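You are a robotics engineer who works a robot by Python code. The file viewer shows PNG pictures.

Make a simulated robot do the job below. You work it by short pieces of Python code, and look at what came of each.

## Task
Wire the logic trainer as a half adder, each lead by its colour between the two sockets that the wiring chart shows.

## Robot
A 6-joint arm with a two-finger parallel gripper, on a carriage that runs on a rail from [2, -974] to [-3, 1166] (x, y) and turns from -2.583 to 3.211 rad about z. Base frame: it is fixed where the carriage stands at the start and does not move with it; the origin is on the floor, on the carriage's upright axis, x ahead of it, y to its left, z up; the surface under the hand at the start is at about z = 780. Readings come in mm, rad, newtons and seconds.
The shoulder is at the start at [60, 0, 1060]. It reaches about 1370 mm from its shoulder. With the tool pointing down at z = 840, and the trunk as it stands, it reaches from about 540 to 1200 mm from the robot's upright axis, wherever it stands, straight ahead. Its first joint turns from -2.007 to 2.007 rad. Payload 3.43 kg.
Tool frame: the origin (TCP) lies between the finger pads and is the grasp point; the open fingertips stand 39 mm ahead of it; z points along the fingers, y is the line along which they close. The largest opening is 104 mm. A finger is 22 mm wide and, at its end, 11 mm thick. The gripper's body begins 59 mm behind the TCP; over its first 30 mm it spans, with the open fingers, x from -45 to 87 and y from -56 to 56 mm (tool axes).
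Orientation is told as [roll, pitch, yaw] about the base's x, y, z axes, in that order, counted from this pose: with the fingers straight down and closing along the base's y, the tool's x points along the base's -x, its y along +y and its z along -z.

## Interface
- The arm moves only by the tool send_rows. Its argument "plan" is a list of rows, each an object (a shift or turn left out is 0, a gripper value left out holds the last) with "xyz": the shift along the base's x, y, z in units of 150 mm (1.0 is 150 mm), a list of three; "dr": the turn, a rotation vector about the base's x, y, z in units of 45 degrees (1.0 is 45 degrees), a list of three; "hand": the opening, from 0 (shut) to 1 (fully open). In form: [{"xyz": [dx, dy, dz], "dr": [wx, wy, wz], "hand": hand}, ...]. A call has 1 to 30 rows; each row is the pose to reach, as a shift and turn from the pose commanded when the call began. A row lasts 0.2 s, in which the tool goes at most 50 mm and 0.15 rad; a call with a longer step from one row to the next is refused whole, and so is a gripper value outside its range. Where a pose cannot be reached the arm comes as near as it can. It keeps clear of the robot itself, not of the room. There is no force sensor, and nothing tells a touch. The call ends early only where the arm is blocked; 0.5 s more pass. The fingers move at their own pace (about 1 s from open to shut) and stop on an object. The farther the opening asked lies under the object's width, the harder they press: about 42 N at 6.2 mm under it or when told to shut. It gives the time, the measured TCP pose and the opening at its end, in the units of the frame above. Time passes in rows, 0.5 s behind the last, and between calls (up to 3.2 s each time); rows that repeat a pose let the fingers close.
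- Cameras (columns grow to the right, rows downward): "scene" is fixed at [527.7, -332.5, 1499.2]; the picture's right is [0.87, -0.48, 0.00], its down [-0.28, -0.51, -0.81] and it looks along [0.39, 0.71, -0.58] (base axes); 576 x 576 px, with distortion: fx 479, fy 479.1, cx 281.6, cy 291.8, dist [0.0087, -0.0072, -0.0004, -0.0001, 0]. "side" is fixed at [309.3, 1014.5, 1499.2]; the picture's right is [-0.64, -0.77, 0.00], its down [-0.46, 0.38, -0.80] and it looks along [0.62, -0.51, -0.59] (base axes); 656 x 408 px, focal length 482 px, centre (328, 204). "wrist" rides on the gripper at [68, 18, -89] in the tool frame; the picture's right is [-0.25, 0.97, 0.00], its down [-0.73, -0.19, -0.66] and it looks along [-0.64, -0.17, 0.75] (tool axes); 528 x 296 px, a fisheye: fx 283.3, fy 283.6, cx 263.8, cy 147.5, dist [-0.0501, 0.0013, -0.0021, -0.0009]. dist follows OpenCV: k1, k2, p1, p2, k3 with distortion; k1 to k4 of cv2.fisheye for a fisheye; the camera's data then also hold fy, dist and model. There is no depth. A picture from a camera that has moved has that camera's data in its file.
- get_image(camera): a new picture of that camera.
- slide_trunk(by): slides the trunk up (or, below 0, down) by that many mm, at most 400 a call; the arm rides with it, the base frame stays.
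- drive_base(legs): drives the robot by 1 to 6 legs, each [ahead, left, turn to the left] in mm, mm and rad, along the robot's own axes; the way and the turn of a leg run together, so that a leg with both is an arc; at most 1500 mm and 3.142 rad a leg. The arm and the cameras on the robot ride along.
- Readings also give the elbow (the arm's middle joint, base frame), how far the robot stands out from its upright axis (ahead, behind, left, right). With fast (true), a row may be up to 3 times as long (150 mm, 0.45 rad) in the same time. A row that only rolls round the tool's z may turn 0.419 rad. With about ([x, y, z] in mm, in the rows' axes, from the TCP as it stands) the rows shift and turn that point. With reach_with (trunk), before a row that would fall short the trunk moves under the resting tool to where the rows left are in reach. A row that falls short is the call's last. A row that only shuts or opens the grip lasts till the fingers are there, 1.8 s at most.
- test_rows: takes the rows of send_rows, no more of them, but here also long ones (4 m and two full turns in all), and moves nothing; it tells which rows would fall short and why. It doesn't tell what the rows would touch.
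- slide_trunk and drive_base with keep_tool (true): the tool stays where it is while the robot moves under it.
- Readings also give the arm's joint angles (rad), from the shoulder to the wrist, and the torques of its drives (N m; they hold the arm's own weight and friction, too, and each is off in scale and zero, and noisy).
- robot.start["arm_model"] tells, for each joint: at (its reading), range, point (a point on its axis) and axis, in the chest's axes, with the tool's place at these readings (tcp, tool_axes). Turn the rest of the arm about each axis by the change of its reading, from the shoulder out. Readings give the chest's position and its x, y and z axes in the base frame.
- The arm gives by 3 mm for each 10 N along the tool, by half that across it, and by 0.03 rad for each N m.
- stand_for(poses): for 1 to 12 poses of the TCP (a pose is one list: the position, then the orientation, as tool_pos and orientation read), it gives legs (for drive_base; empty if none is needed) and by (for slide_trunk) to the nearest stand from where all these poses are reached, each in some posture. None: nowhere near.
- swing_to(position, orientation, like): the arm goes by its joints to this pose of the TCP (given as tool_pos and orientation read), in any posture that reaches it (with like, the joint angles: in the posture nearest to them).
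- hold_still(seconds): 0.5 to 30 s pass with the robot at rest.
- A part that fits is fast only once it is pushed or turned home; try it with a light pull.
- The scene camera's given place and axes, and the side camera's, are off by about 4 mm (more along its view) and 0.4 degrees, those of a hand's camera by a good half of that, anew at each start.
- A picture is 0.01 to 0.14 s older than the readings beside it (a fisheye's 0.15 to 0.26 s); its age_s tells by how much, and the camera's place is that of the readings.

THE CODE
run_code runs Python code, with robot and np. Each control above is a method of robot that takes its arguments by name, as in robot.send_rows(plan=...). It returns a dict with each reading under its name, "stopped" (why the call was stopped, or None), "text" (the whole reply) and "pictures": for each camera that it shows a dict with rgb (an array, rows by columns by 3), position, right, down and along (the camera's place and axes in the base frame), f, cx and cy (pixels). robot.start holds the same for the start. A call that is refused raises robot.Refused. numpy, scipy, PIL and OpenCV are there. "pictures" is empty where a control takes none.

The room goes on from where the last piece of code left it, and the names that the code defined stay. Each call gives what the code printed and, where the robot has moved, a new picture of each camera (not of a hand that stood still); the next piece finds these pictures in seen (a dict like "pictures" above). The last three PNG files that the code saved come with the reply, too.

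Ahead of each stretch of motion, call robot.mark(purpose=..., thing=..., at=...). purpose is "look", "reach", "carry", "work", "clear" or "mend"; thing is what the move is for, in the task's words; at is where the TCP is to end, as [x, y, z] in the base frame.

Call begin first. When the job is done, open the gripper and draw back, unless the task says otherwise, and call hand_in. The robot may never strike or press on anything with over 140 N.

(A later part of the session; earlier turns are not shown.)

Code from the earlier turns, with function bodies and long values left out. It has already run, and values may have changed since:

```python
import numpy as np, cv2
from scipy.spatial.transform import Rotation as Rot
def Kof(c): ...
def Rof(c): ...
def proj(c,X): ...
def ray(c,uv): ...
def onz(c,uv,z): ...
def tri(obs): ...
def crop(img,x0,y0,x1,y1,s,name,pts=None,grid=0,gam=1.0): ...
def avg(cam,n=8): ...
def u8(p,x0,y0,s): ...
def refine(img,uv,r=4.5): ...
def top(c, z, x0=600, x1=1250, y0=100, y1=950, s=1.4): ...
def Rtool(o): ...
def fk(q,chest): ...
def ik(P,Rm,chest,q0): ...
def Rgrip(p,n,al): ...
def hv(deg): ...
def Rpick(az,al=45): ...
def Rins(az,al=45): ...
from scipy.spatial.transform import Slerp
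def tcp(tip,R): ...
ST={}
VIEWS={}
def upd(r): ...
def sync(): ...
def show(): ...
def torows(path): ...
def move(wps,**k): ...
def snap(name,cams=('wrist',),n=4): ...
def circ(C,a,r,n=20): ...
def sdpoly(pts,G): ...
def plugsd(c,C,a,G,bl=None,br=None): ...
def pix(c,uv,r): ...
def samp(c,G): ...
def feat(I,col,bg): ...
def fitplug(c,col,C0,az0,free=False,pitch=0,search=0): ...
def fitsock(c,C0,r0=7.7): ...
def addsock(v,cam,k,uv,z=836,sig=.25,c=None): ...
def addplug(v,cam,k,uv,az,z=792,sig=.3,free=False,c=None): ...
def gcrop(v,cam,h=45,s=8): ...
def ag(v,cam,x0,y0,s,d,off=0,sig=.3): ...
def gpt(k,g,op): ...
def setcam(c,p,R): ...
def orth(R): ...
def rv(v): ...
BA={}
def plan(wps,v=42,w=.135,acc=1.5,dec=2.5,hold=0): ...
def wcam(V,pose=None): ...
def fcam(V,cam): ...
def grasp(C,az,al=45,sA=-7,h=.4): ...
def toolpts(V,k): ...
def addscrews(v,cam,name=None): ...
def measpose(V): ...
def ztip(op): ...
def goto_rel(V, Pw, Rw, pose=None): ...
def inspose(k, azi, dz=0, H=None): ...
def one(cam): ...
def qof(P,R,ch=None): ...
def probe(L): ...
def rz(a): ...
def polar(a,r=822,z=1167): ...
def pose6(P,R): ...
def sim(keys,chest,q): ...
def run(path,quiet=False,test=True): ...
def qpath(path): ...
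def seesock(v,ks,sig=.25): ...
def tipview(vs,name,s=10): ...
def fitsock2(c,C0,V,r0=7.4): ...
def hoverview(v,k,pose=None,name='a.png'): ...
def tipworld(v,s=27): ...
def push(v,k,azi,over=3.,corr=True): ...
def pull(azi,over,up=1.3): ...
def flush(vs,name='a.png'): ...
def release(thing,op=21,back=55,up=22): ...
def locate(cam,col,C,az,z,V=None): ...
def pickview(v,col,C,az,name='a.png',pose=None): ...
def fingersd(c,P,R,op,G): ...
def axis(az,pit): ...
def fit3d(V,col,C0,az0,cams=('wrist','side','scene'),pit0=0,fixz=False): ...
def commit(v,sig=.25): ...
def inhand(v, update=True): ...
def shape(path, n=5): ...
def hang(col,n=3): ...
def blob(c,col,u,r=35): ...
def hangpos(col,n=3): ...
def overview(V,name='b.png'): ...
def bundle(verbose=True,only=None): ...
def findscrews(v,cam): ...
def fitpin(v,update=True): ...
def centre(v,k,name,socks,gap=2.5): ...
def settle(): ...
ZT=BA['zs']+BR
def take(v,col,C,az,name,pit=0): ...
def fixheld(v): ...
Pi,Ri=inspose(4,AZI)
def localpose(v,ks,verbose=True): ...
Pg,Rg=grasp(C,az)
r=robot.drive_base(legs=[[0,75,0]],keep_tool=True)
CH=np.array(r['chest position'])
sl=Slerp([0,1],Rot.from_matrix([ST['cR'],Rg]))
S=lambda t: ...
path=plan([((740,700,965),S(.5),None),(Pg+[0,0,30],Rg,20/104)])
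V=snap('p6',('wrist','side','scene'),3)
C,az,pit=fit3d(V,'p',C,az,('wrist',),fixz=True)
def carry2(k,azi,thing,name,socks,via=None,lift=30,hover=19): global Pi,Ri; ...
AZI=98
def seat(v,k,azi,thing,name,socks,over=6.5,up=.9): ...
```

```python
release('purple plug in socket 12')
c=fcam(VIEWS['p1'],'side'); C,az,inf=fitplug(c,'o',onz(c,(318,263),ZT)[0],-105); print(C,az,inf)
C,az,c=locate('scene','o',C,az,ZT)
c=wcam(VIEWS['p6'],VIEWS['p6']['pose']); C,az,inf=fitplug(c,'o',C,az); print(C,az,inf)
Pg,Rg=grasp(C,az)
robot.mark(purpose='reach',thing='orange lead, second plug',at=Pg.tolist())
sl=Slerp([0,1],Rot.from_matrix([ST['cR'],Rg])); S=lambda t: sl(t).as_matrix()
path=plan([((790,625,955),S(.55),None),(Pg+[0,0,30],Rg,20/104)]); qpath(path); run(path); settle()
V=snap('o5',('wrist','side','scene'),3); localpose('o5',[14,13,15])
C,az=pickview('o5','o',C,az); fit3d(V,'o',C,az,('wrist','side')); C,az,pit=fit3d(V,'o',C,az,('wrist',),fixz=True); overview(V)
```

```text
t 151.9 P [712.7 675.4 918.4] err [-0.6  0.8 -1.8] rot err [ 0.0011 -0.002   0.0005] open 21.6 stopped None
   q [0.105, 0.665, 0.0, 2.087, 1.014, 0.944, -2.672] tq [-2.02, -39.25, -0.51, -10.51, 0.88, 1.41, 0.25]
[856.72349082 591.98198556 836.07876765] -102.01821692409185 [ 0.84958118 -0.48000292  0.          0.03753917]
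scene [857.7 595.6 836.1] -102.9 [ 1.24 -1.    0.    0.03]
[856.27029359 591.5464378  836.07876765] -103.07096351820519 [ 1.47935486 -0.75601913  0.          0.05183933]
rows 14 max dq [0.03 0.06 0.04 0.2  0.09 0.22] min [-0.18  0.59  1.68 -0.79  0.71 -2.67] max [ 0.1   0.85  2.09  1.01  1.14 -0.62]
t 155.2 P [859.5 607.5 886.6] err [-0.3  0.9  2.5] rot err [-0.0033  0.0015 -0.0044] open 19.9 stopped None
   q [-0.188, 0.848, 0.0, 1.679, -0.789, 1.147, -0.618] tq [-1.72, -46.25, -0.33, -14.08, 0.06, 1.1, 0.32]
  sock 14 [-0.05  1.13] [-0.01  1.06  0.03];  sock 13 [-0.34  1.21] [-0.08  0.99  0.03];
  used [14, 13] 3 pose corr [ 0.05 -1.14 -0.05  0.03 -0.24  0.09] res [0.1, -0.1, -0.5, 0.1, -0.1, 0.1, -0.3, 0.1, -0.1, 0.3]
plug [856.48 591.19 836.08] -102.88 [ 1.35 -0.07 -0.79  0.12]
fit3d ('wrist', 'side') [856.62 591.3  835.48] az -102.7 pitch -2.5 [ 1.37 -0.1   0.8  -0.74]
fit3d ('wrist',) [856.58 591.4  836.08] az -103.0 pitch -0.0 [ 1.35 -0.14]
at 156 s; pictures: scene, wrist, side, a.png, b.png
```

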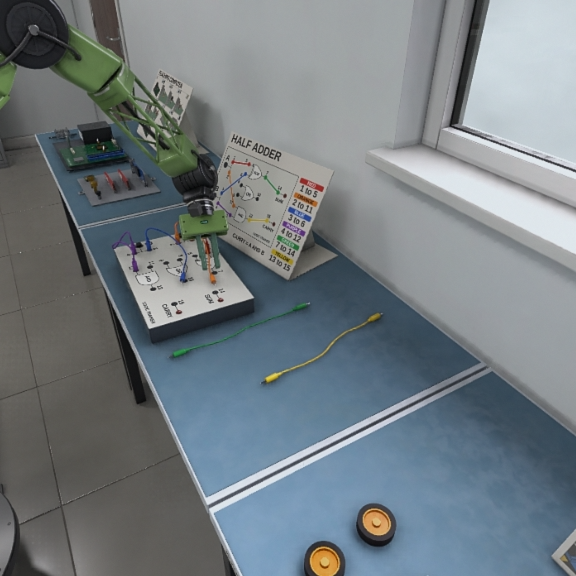

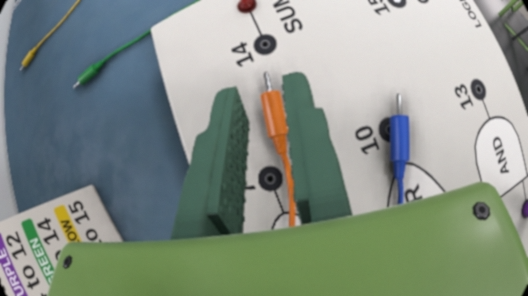

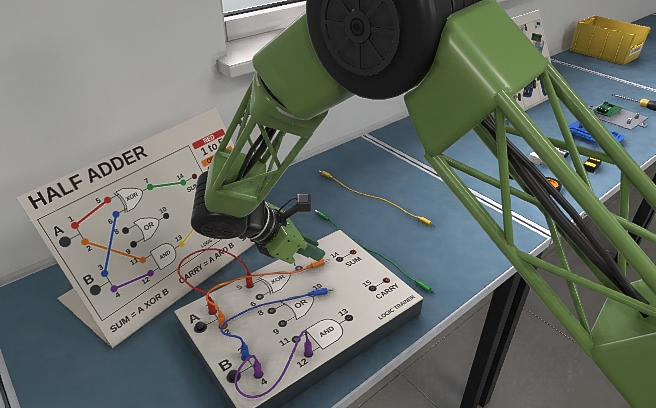

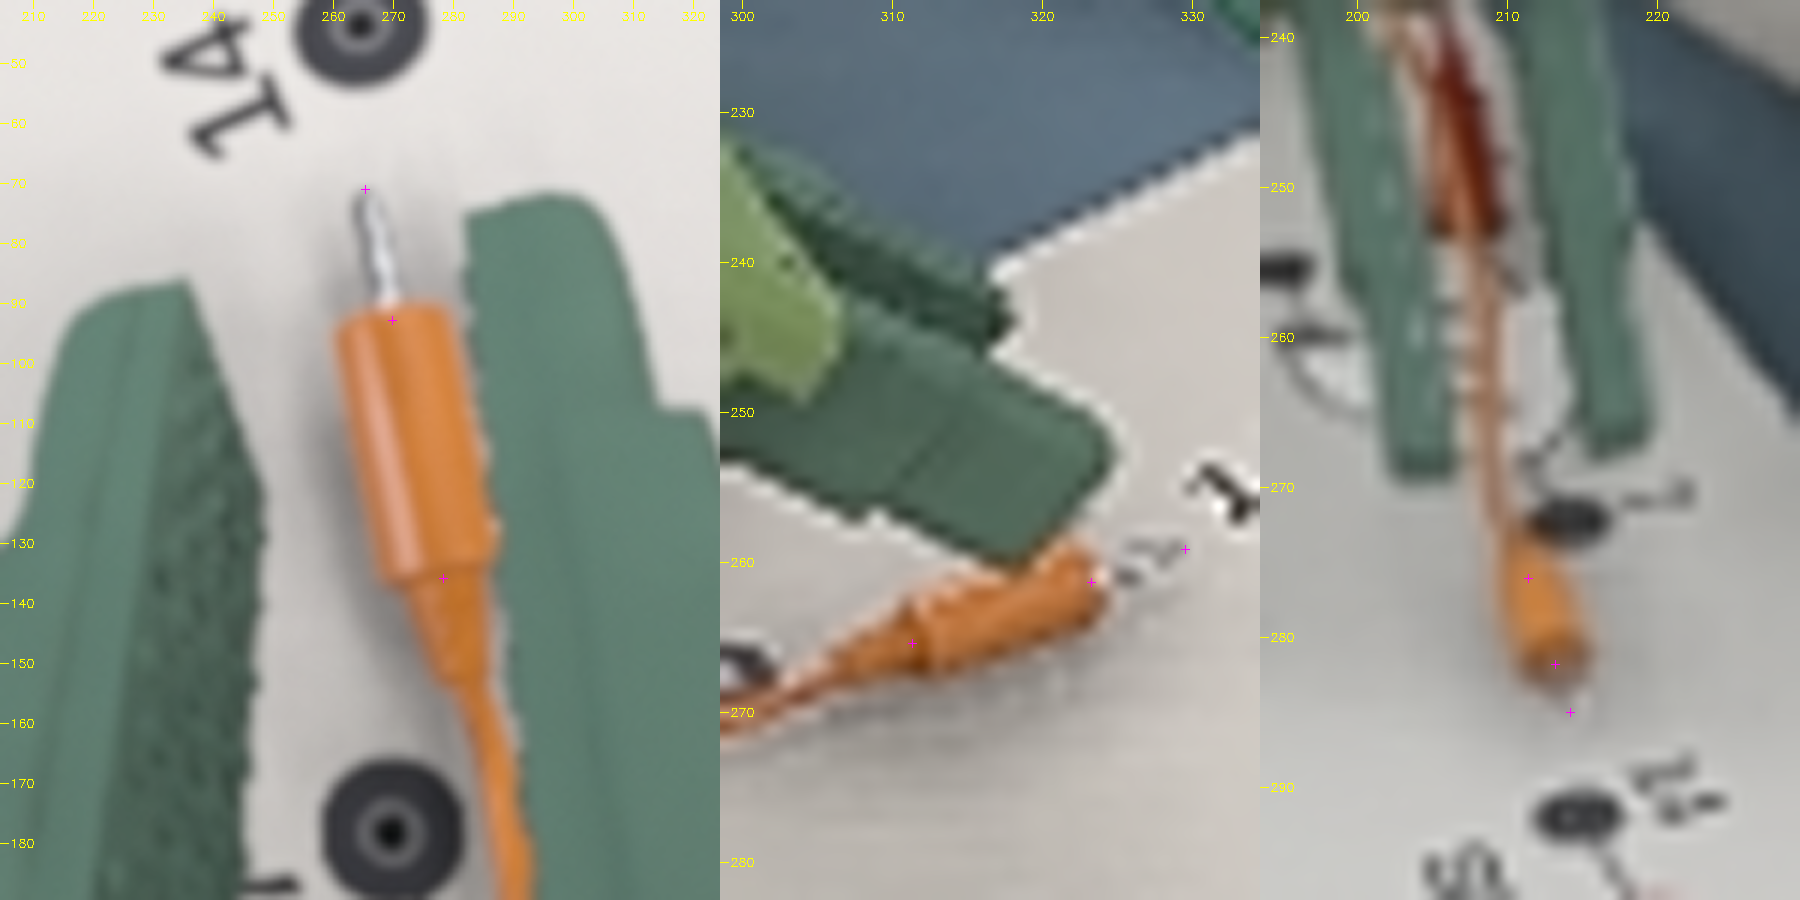

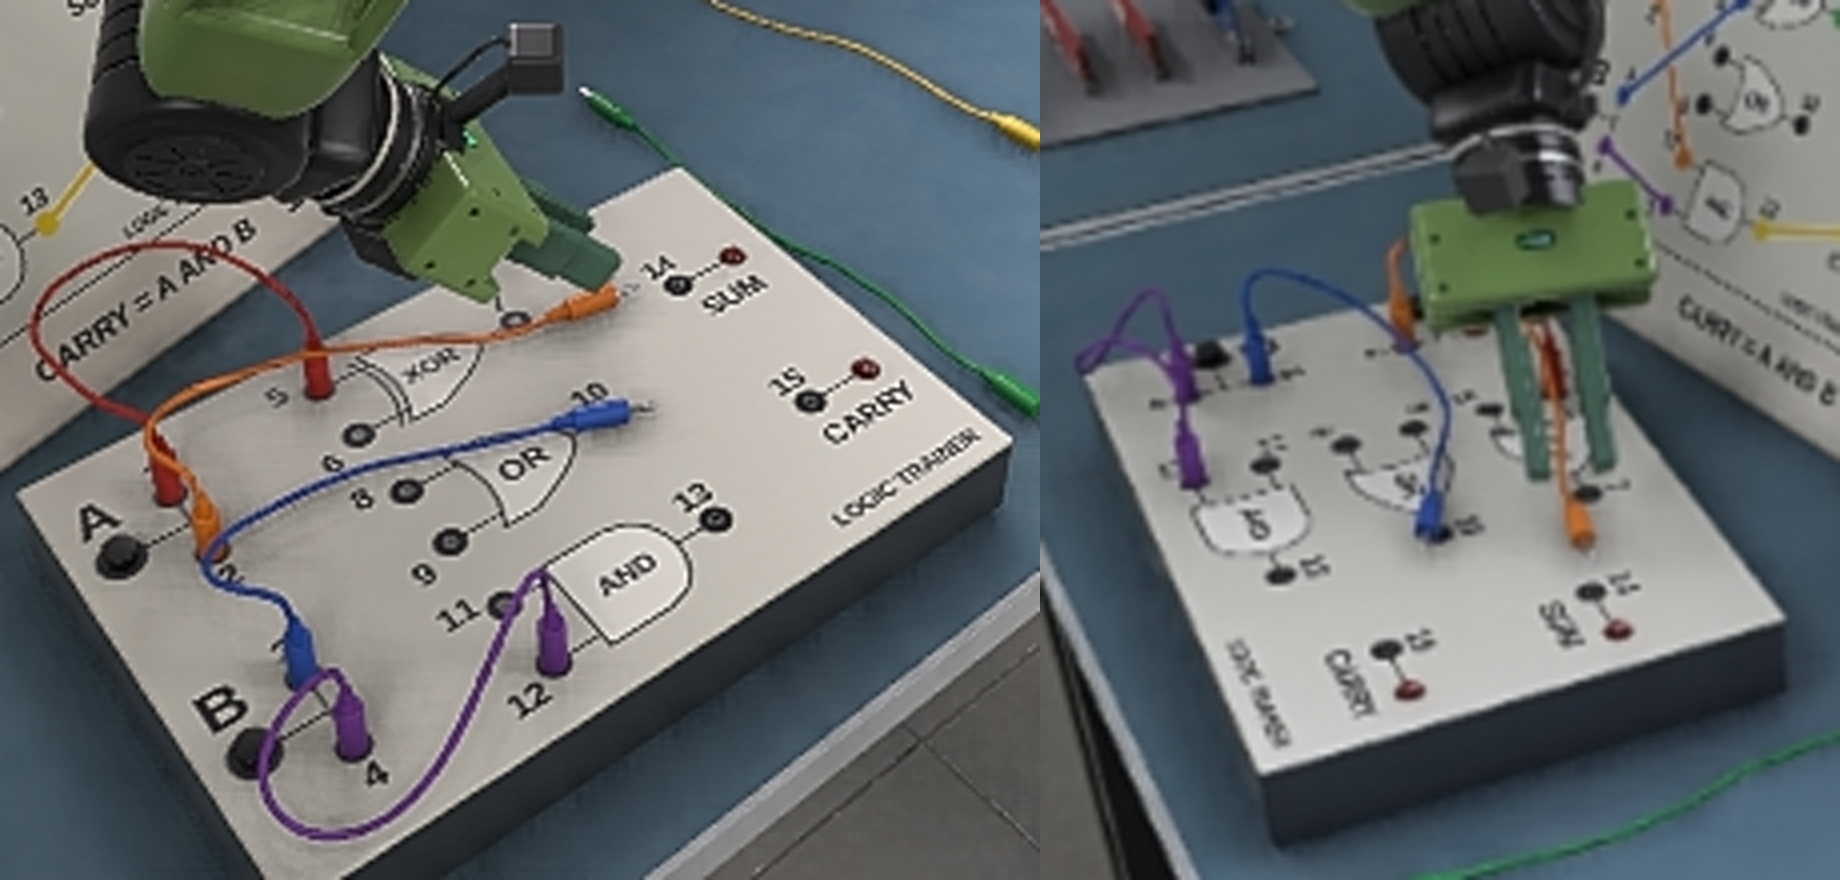

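```python
take('o5','o',C,az,'o6'); fixheld('o6')
AZI=93; carry2(11,AZI,'orange lead, second plug to socket 11','o7',[11,9,8,6],via=[((815,605,930),.35),((755,640,945),.75)])
```

```text
shift [  0.2   0.5 -31. ]
t 157.5 P [860.4 608.1 855. ] err [0.4 1.  1.9] rot err [-0.0024  0.001   0.0011] open 12.1 stopped None
   q [-0.19, 0.881, 0.0, 1.688, -0.808, 1.112, -0.586] tq [-1.81, -47.1, -0.67, -14.3, 0.09, 0.56, 0.32]
dz -0.07 [-1.73  0.   23.63] [0.707 0.    0.707]
o6 in hand: along 0.62 side -0.16 1.31
rows 16 max dq [0.03 0.05 0.05 0.21 0.09 0.22] min [-0.19  0.59  1.69 -0.81  0.66 -2.69] max [ 0.07  0.88  2.07  1.16  1.11 -0.59]
t 161.1 P [741.9 711.8 877.8] err [-0.3  0.4 -0.8] rot err [-0.0012 -0.0001 -0.0002] open 11.6 stopped None
   q [0.051, 0.73, 0.0, 2.07, 1.159, 0.873, -2.693] tq [-0.97, -41.24, -0.06, -10.27, 0.74, 1.44, 0.28]
o7 pin: along -0.52 side -0.34 rms 0.080
  sock 11 [-0.89  0.83] [-0.    1.04  0.04];  sock 9 [-0.69  0.81] [-0.02  1.05  0.03];  sock 8 [-0.82  0.8 ] [-0.07  1.01  0.03];  sock 6 [-0.57  0.79] [-0.1   0.97  0.02];
  used [11, 9, 8, 6] 2 pose corr [ 0.89 -0.63 -0.08 -0.02  0.18  0.23] res [-0.3, -0.1, 0.4, -0.1, -0.2, 0.1, 0.2, -0.1, -0.3, 0.8, 0.1, 0.2]
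tip - socket [0.21 0.01 4.86] front z 18.86 axis [ 0.    -0.002 -1.   ]
at 162 s; pictures: scene, wrist, side, a.png, b.png
```

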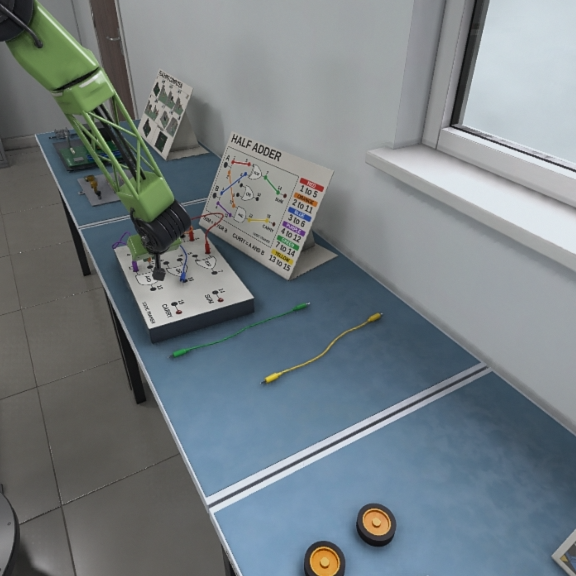

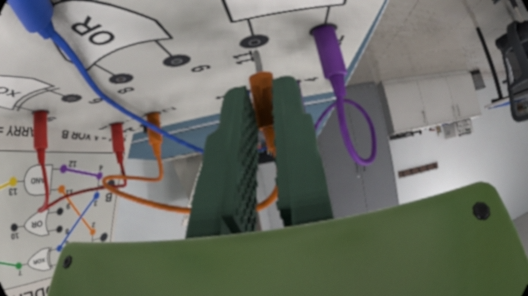

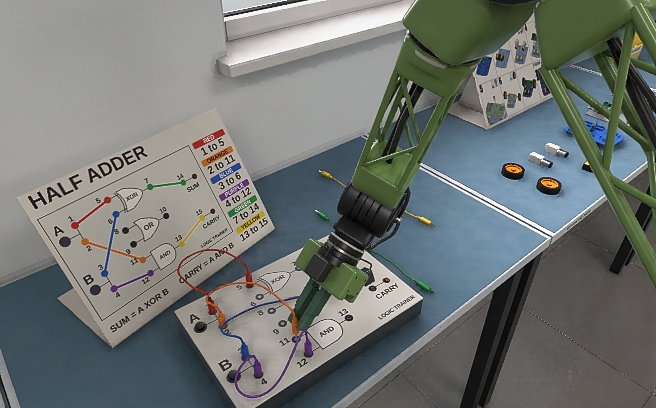

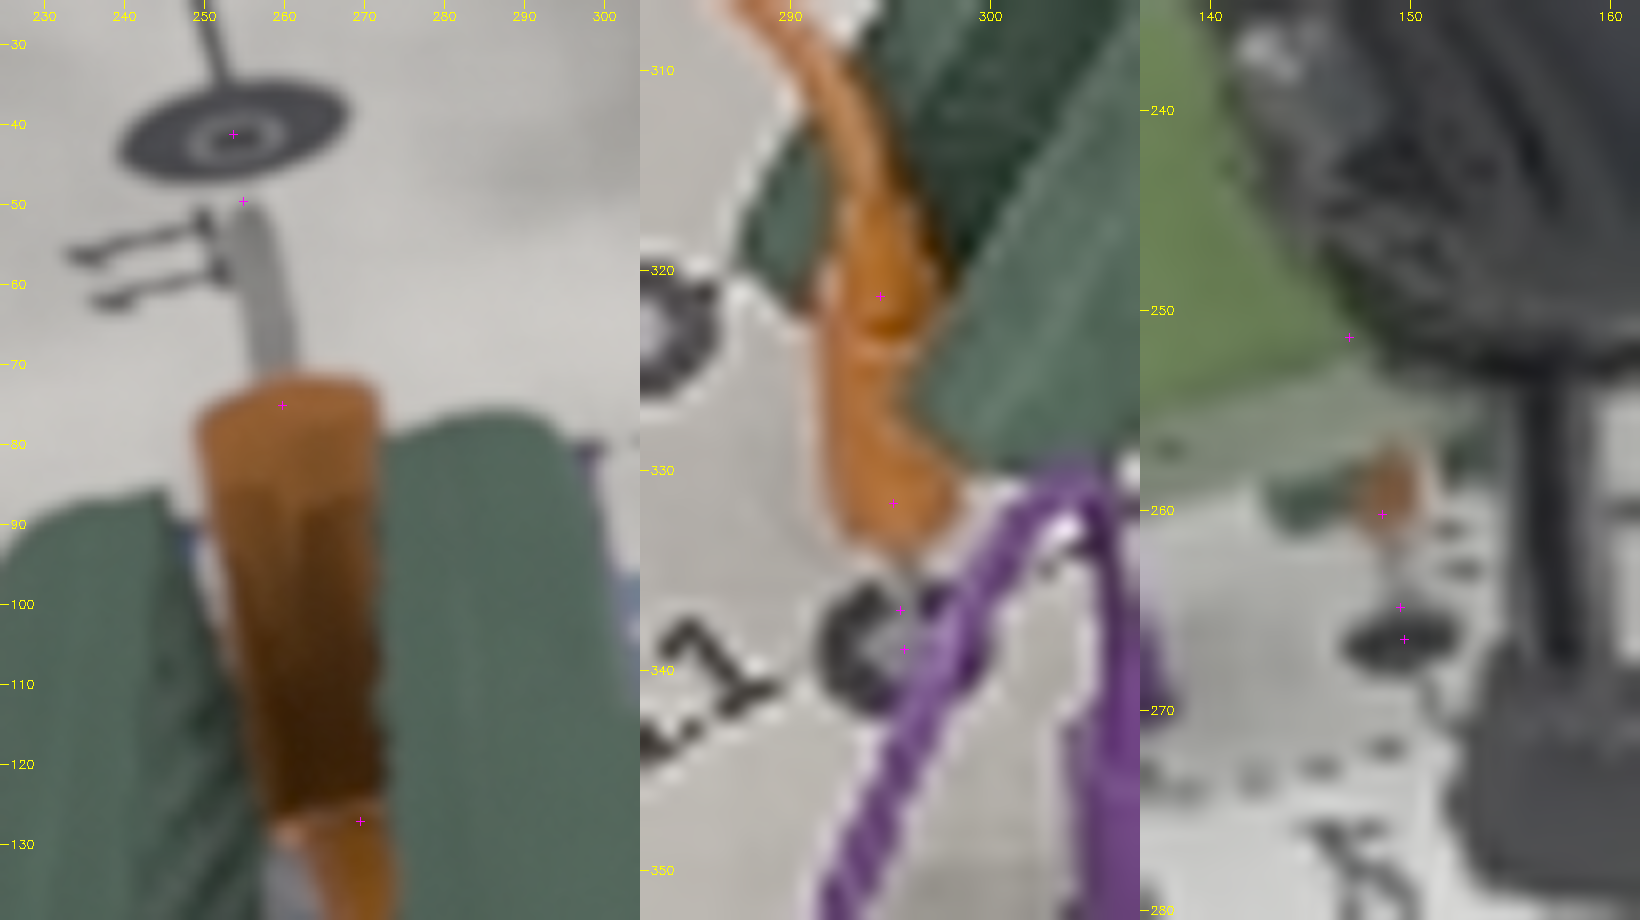

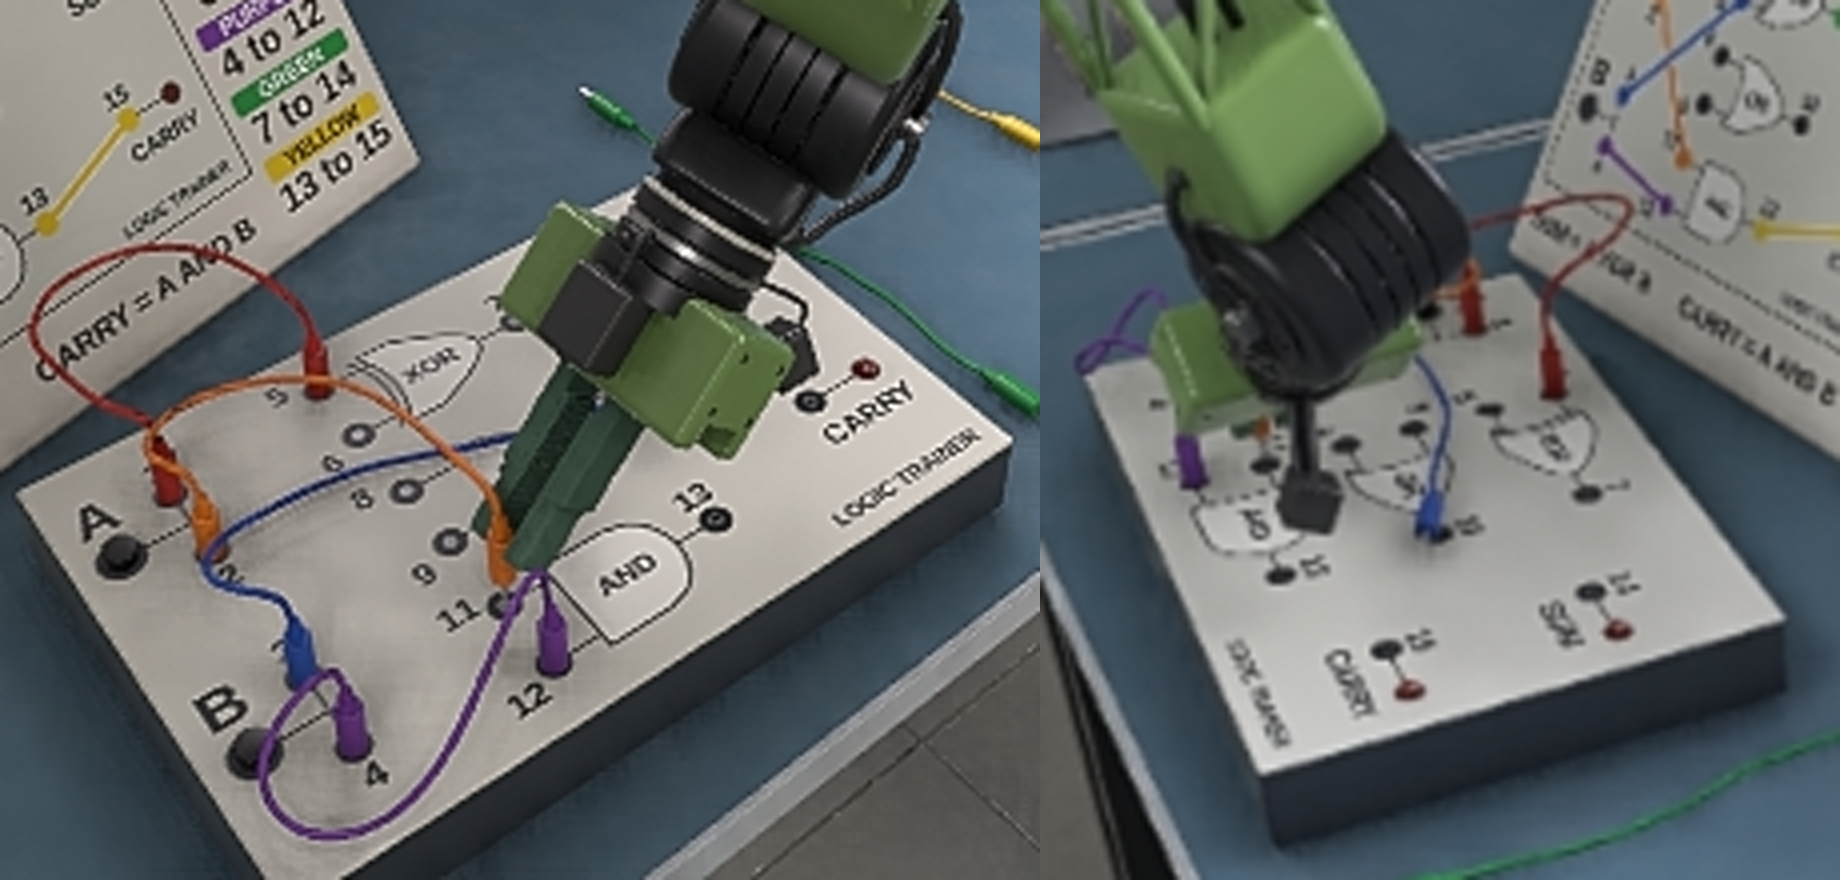

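```python
seat('o7',11,AZI,'orange plug into socket 11','o8',[9,8,6])
```

```text
t 163.4 P [741.3 711.5 859. ] err [-0.6 -1.8  5.8] rot err [ 0.0091 -0.0044 -0.0021] open 11.6 stopped None
   q [0.052, 0.759, 0.0, 2.073, 1.19, 0.869, -2.74] tq [-3.02, -32.18, -0.65, -4.22, -0.21, -2.17, 0.23]
pressed: front - socket [-0.03  0.31 -0.23] [9, 8, 6]
t 164.5 P [741.4 711.9 859.3] err [-0.6  0.5 -1.1] rot err [-0.0011 -0.0008 -0.0009] open 11.6 stopped None
   q [0.051, 0.756, 0.0, 2.073, 1.182, 0.862, -2.73] tq [-1.76, -40.97, -0.22, -9.63, 0.88, 1.35, 0.29]
pulled: front - socket [ 0.21  0.75 -0.31]
at 165 s; pictures: scene, wrist, side, a.png
```

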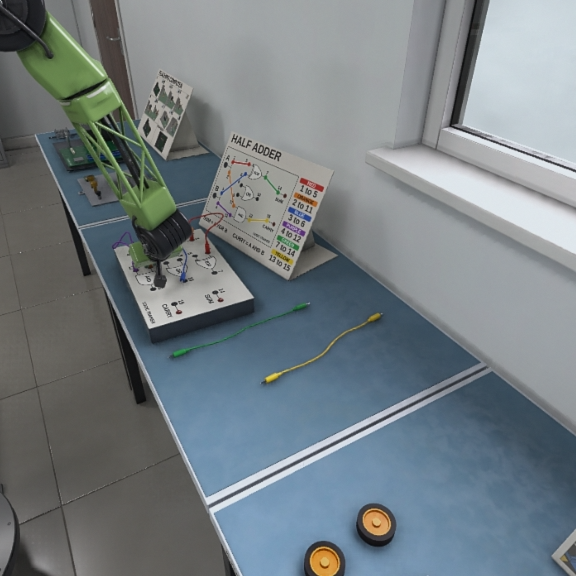

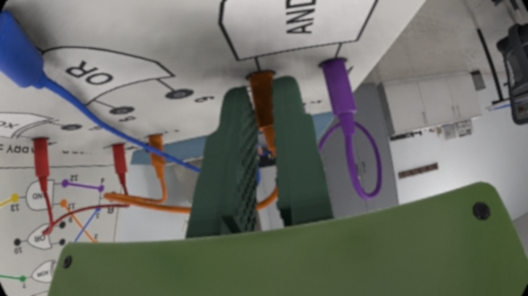

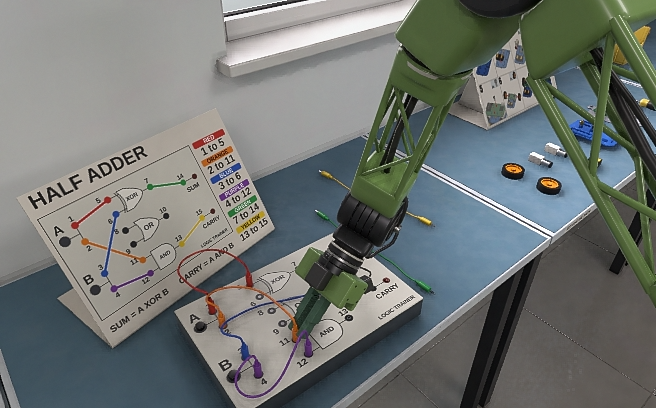

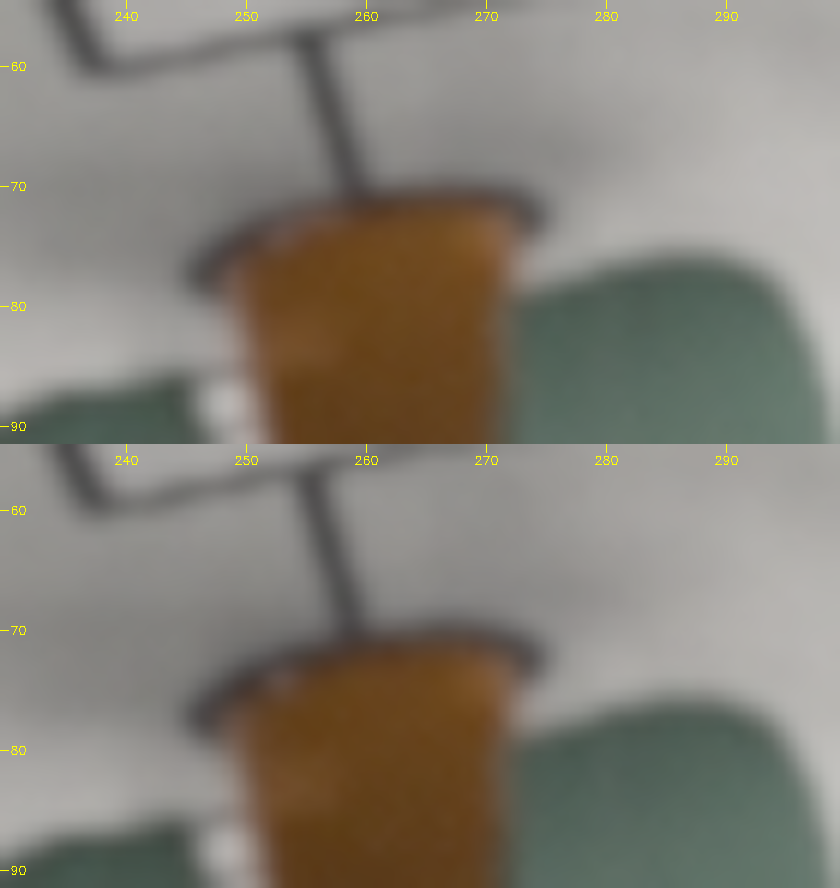

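```python
release('orange plug in socket 11')
c=wcam(VIEWS['o5'],VIEWS['o5']['pose']); C,az,inf=fitplug(c,'b',onz(c,(400,138),ZT)[0],-110); print(C,az,inf)
locate('scene','b',C,az,ZT)
Pg,Rg=grasp(C,az)
robot.mark(purpose='reach',thing='blue lead, second plug',at=Pg.tolist())
sl=Slerp([0,1],Rot.from_matrix([ST['cR'],Rg])); S=lambda t: sl(t).as_matrix()
path=plan([((775,640,940),S(.6),None),(Pg+[0,0,30],Rg,20/104)]); qpath(path); run(path); settle()
V=snap('b6',('wrist','side','scene'),3); localpose('b6',[14,13,15,7])
C,az=pickview('b6','b',C,az); fit3d(V,'b',C,az,('wrist','side')); C,az,pit=fit3d(V,'b',C,az,('wrist',),fixz=True); overview(V)
```

```text
t 166.2 P [743.7 672.7 921.4] err [-0.3  0.1  0.1] rot err [-0.0011 -0.0008 -0.0009] open 21.7 stopped None
   q [0.106, 0.674, 0.0, 2.047, 1.058, 0.927, -2.616] tq [-1.9, -39.87, -0.69, -11.8, 0.82, 1.4, 0.35]
[794.8442601  634.29282745 836.07876765] -115.19306868175264 [ 1.20711963 -0.15729178  0.          0.07390637]
scene [796.6 637.2 836.1] -113.1 [ 1.16 -0.9   0.    0.04]
rows 14 max dq [0.03 0.05 0.03 0.2  0.1  0.24] min [-0.23  0.6   1.74 -0.64  0.68 -2.62] max [ 0.11  0.83  2.05  1.06  1.21 -0.47]
t 169.5 P [800.8 648.5 884.6] err [-0.6  0.2  0.5] rot err [-0.0027  0.0028  0.0005] open 19.6 stopped None
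   q [-0.232, 0.829, 0.0, 1.737, -0.635, 1.211, -0.475] tq [0.42, -45.96, 0.19, -13.84, 0.09, 1.39, 0.28]
  sock 14 [0.   1.24] [-0.11  1.07  0.03];  sock 13 [-0.16  1.39] [0.   1.03 0.03];  sock 7 [0.23 0.89] [0.05 1.06 0.03];
  used [14, 13, 7] 4 pose corr [-0.05 -1.23 -0.07  0.02 -0.01  0.66] res [-0.2, -0.3, -0.7, -0.0, 0.8, 0.5, 0.3, 0.3, -0.3, 0.1, -0.5, -0.0, -0.3, 0.1]
plug [794.96 634.09 836.08] -114.95 [ 1.28 -0.   -1.08  0.08]
fit3d ('wrist', 'side') [795.2  634.06 835.51] az -114.6 pitch -3.3 [ 1.21 -0.17  0.76 -0.71]
fit3d ('wrist',) [795.2  634.19 836.08] az -115.1 pitch -0.0 [ 1.18 -0.18]
at 170 s; pictures: scene, wrist, side, a.png, b.png
```

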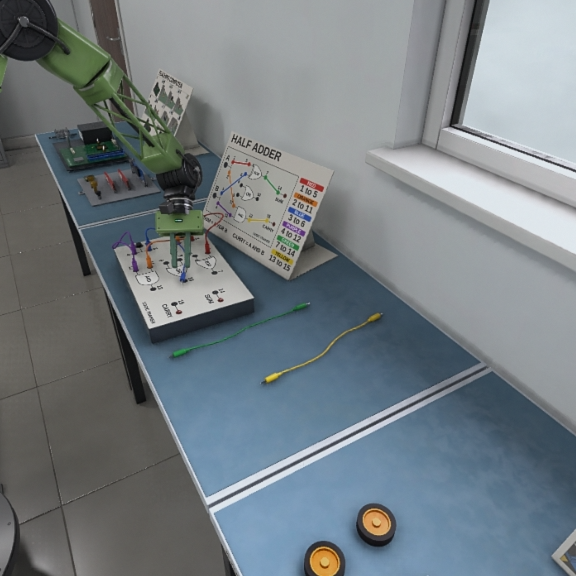

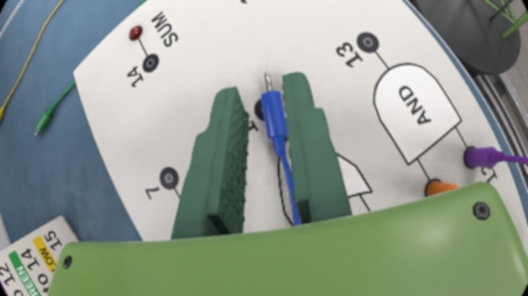

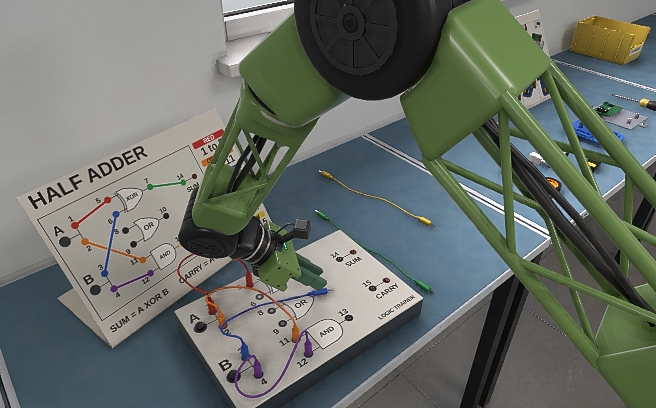

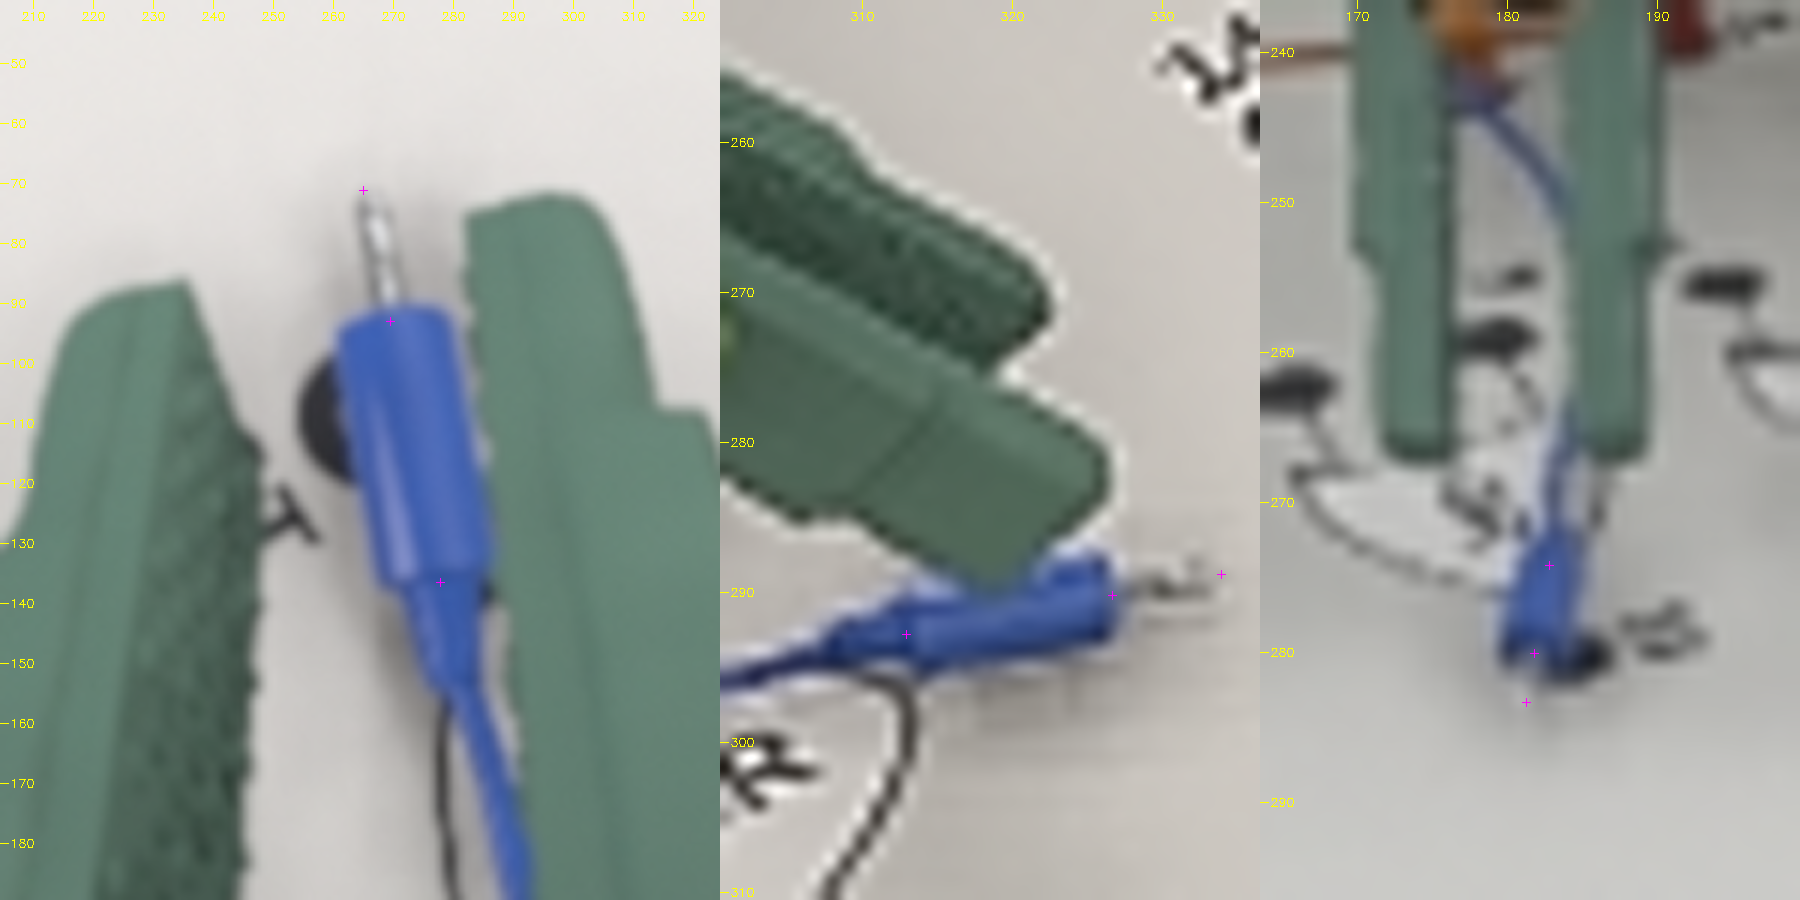

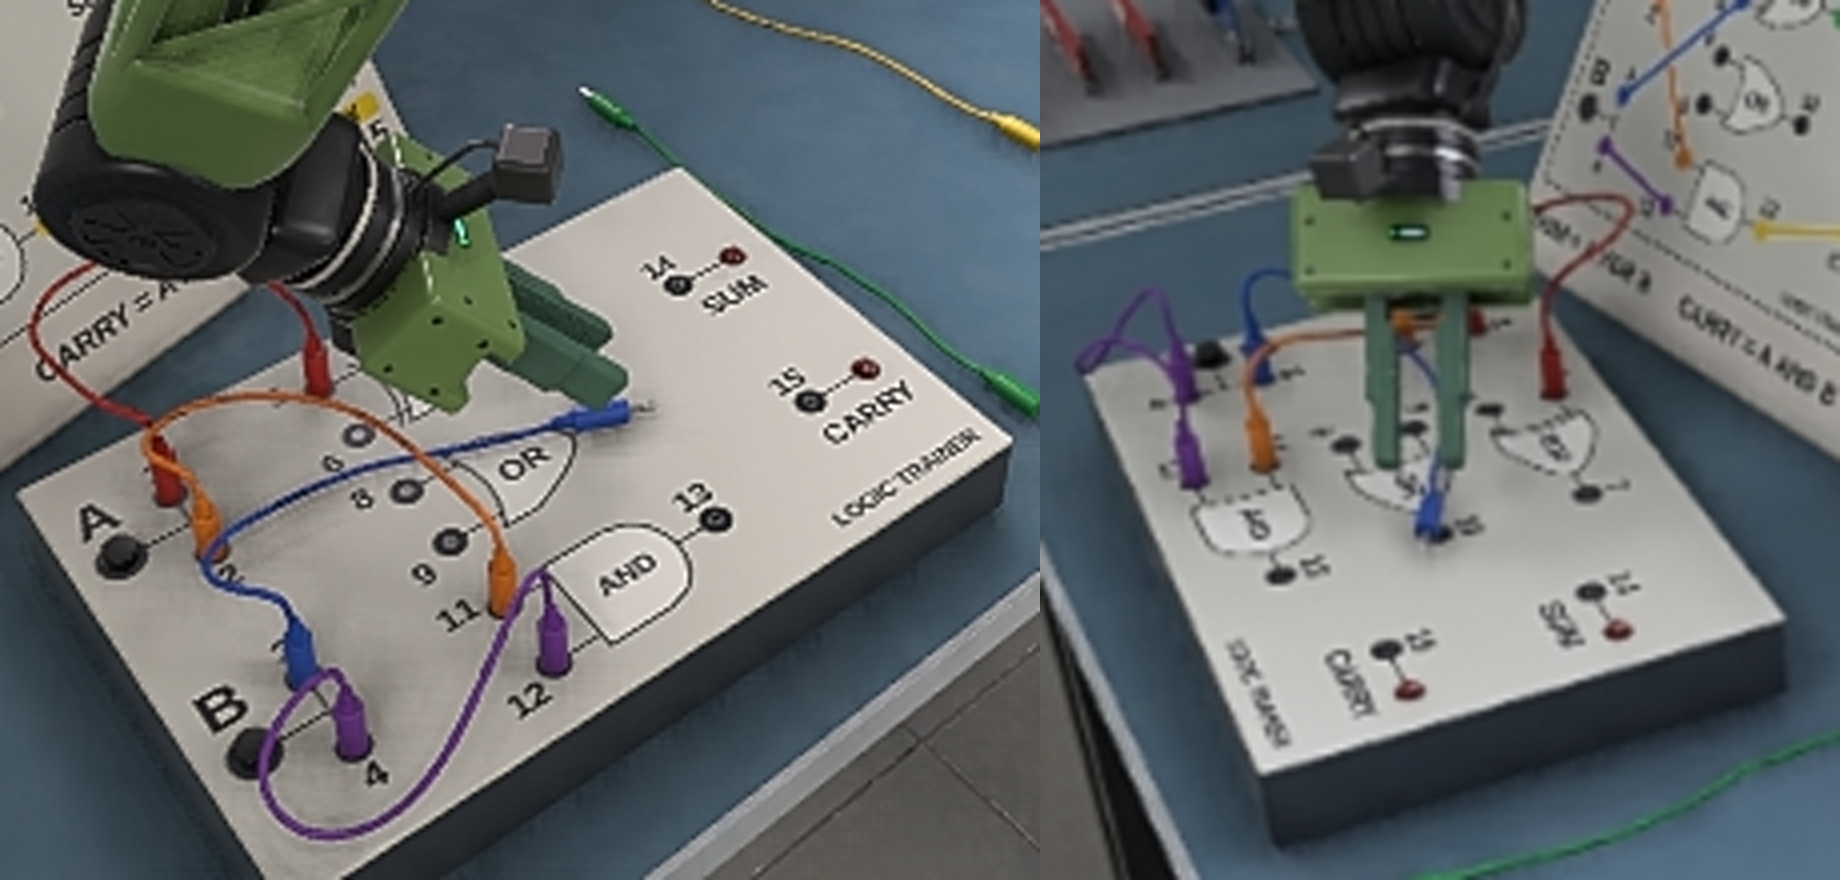

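```python
take('b6','b',C,az,'b7',pit=-.8); fixheld('b7')
AZI=73; Pi,Ri=inspose(6,AZI); robot.mark(purpose='carry',thing='blue lead, second plug to socket 6',at=Pi.tolist())
sl=Slerp([0,1],Rot.from_matrix([ST['cR'],Ri])); S=lambda t: sl(t).as_matrix(); P0=ST['cP']
path=plan([(P0+[0,-2,26],S(.1),None,20),((820,650,908),S(.6),None),(Pi-28*hv(AZI)+[0,0,36],Ri,None),(Pi+[0,0,19],Ri,None,16)]); qpath(path); run(path); settle()
V=snap('b8',('wrist','side','scene'),3); fitpin('b8'); localpose('b8',[6,8,9]); hoverview('b8',6); overview(V)
```

```text
shift [  0.7   0.5 -30.1]
t 171.8 P [801.7 648.9 853.6] err [-0.4  0.1 -0.4] rot err [ 0.0019  0.0034 -0.0039] open 11.9 stopped None
   q [-0.232, 0.864, 0.0, 1.742, -0.642, 1.175, -0.452] tq [-1.76, -46.32, 0.11, -13.83, 0.19, 0.98, 0.31]
dz -0.63 [-1.49  0.   23.39] [0.7   0.    0.715]
b7 in hand: along -0.21 side 0.17 1.39
rows 16 max dq [0.03 0.05 0.02 0.26 0.11 0.26] min [-0.23  0.67  1.74 -0.64  0.56 -2.5 ] max [ 0.08  0.86  1.93  1.35  1.18 -0.45]
t 175.4 P [856.4 708.7 877.9] err [ 0.6  1.1 -0. ] rot err [ 0.0008  0.002  -0.007 ] open 11.9 stopped None
   q [0.04, 0.773, 0.0, 1.925, 1.356, 0.764, -2.496] tq [-1.59, -43.8, -0.16, -12.52, 1.04, 1.09, 0.22]
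b8 pin: along 0.16 side -0.18 rms 0.038
  sock 6 [ 0.17 -0.58] [0.   1.04 0.03];  sock 8 [ 0.27 -0.58] [-0.05  1.03  0.04];
  used [6, 8] 3 pose corr [-0.46 -0.27  0.45  0.25  0.4   0.36] res [0.5, -0.1, -0.6, 0.2, -1.1, 0.5, 0.1, 0.5, 0.1, 0.5]
tip - socket [0.59 0.38 4.67] front z 18.67 axis [-0.002  0.    -1.   ]
at 176 s; pictures: scene, wrist, side, a.png, b.png
```

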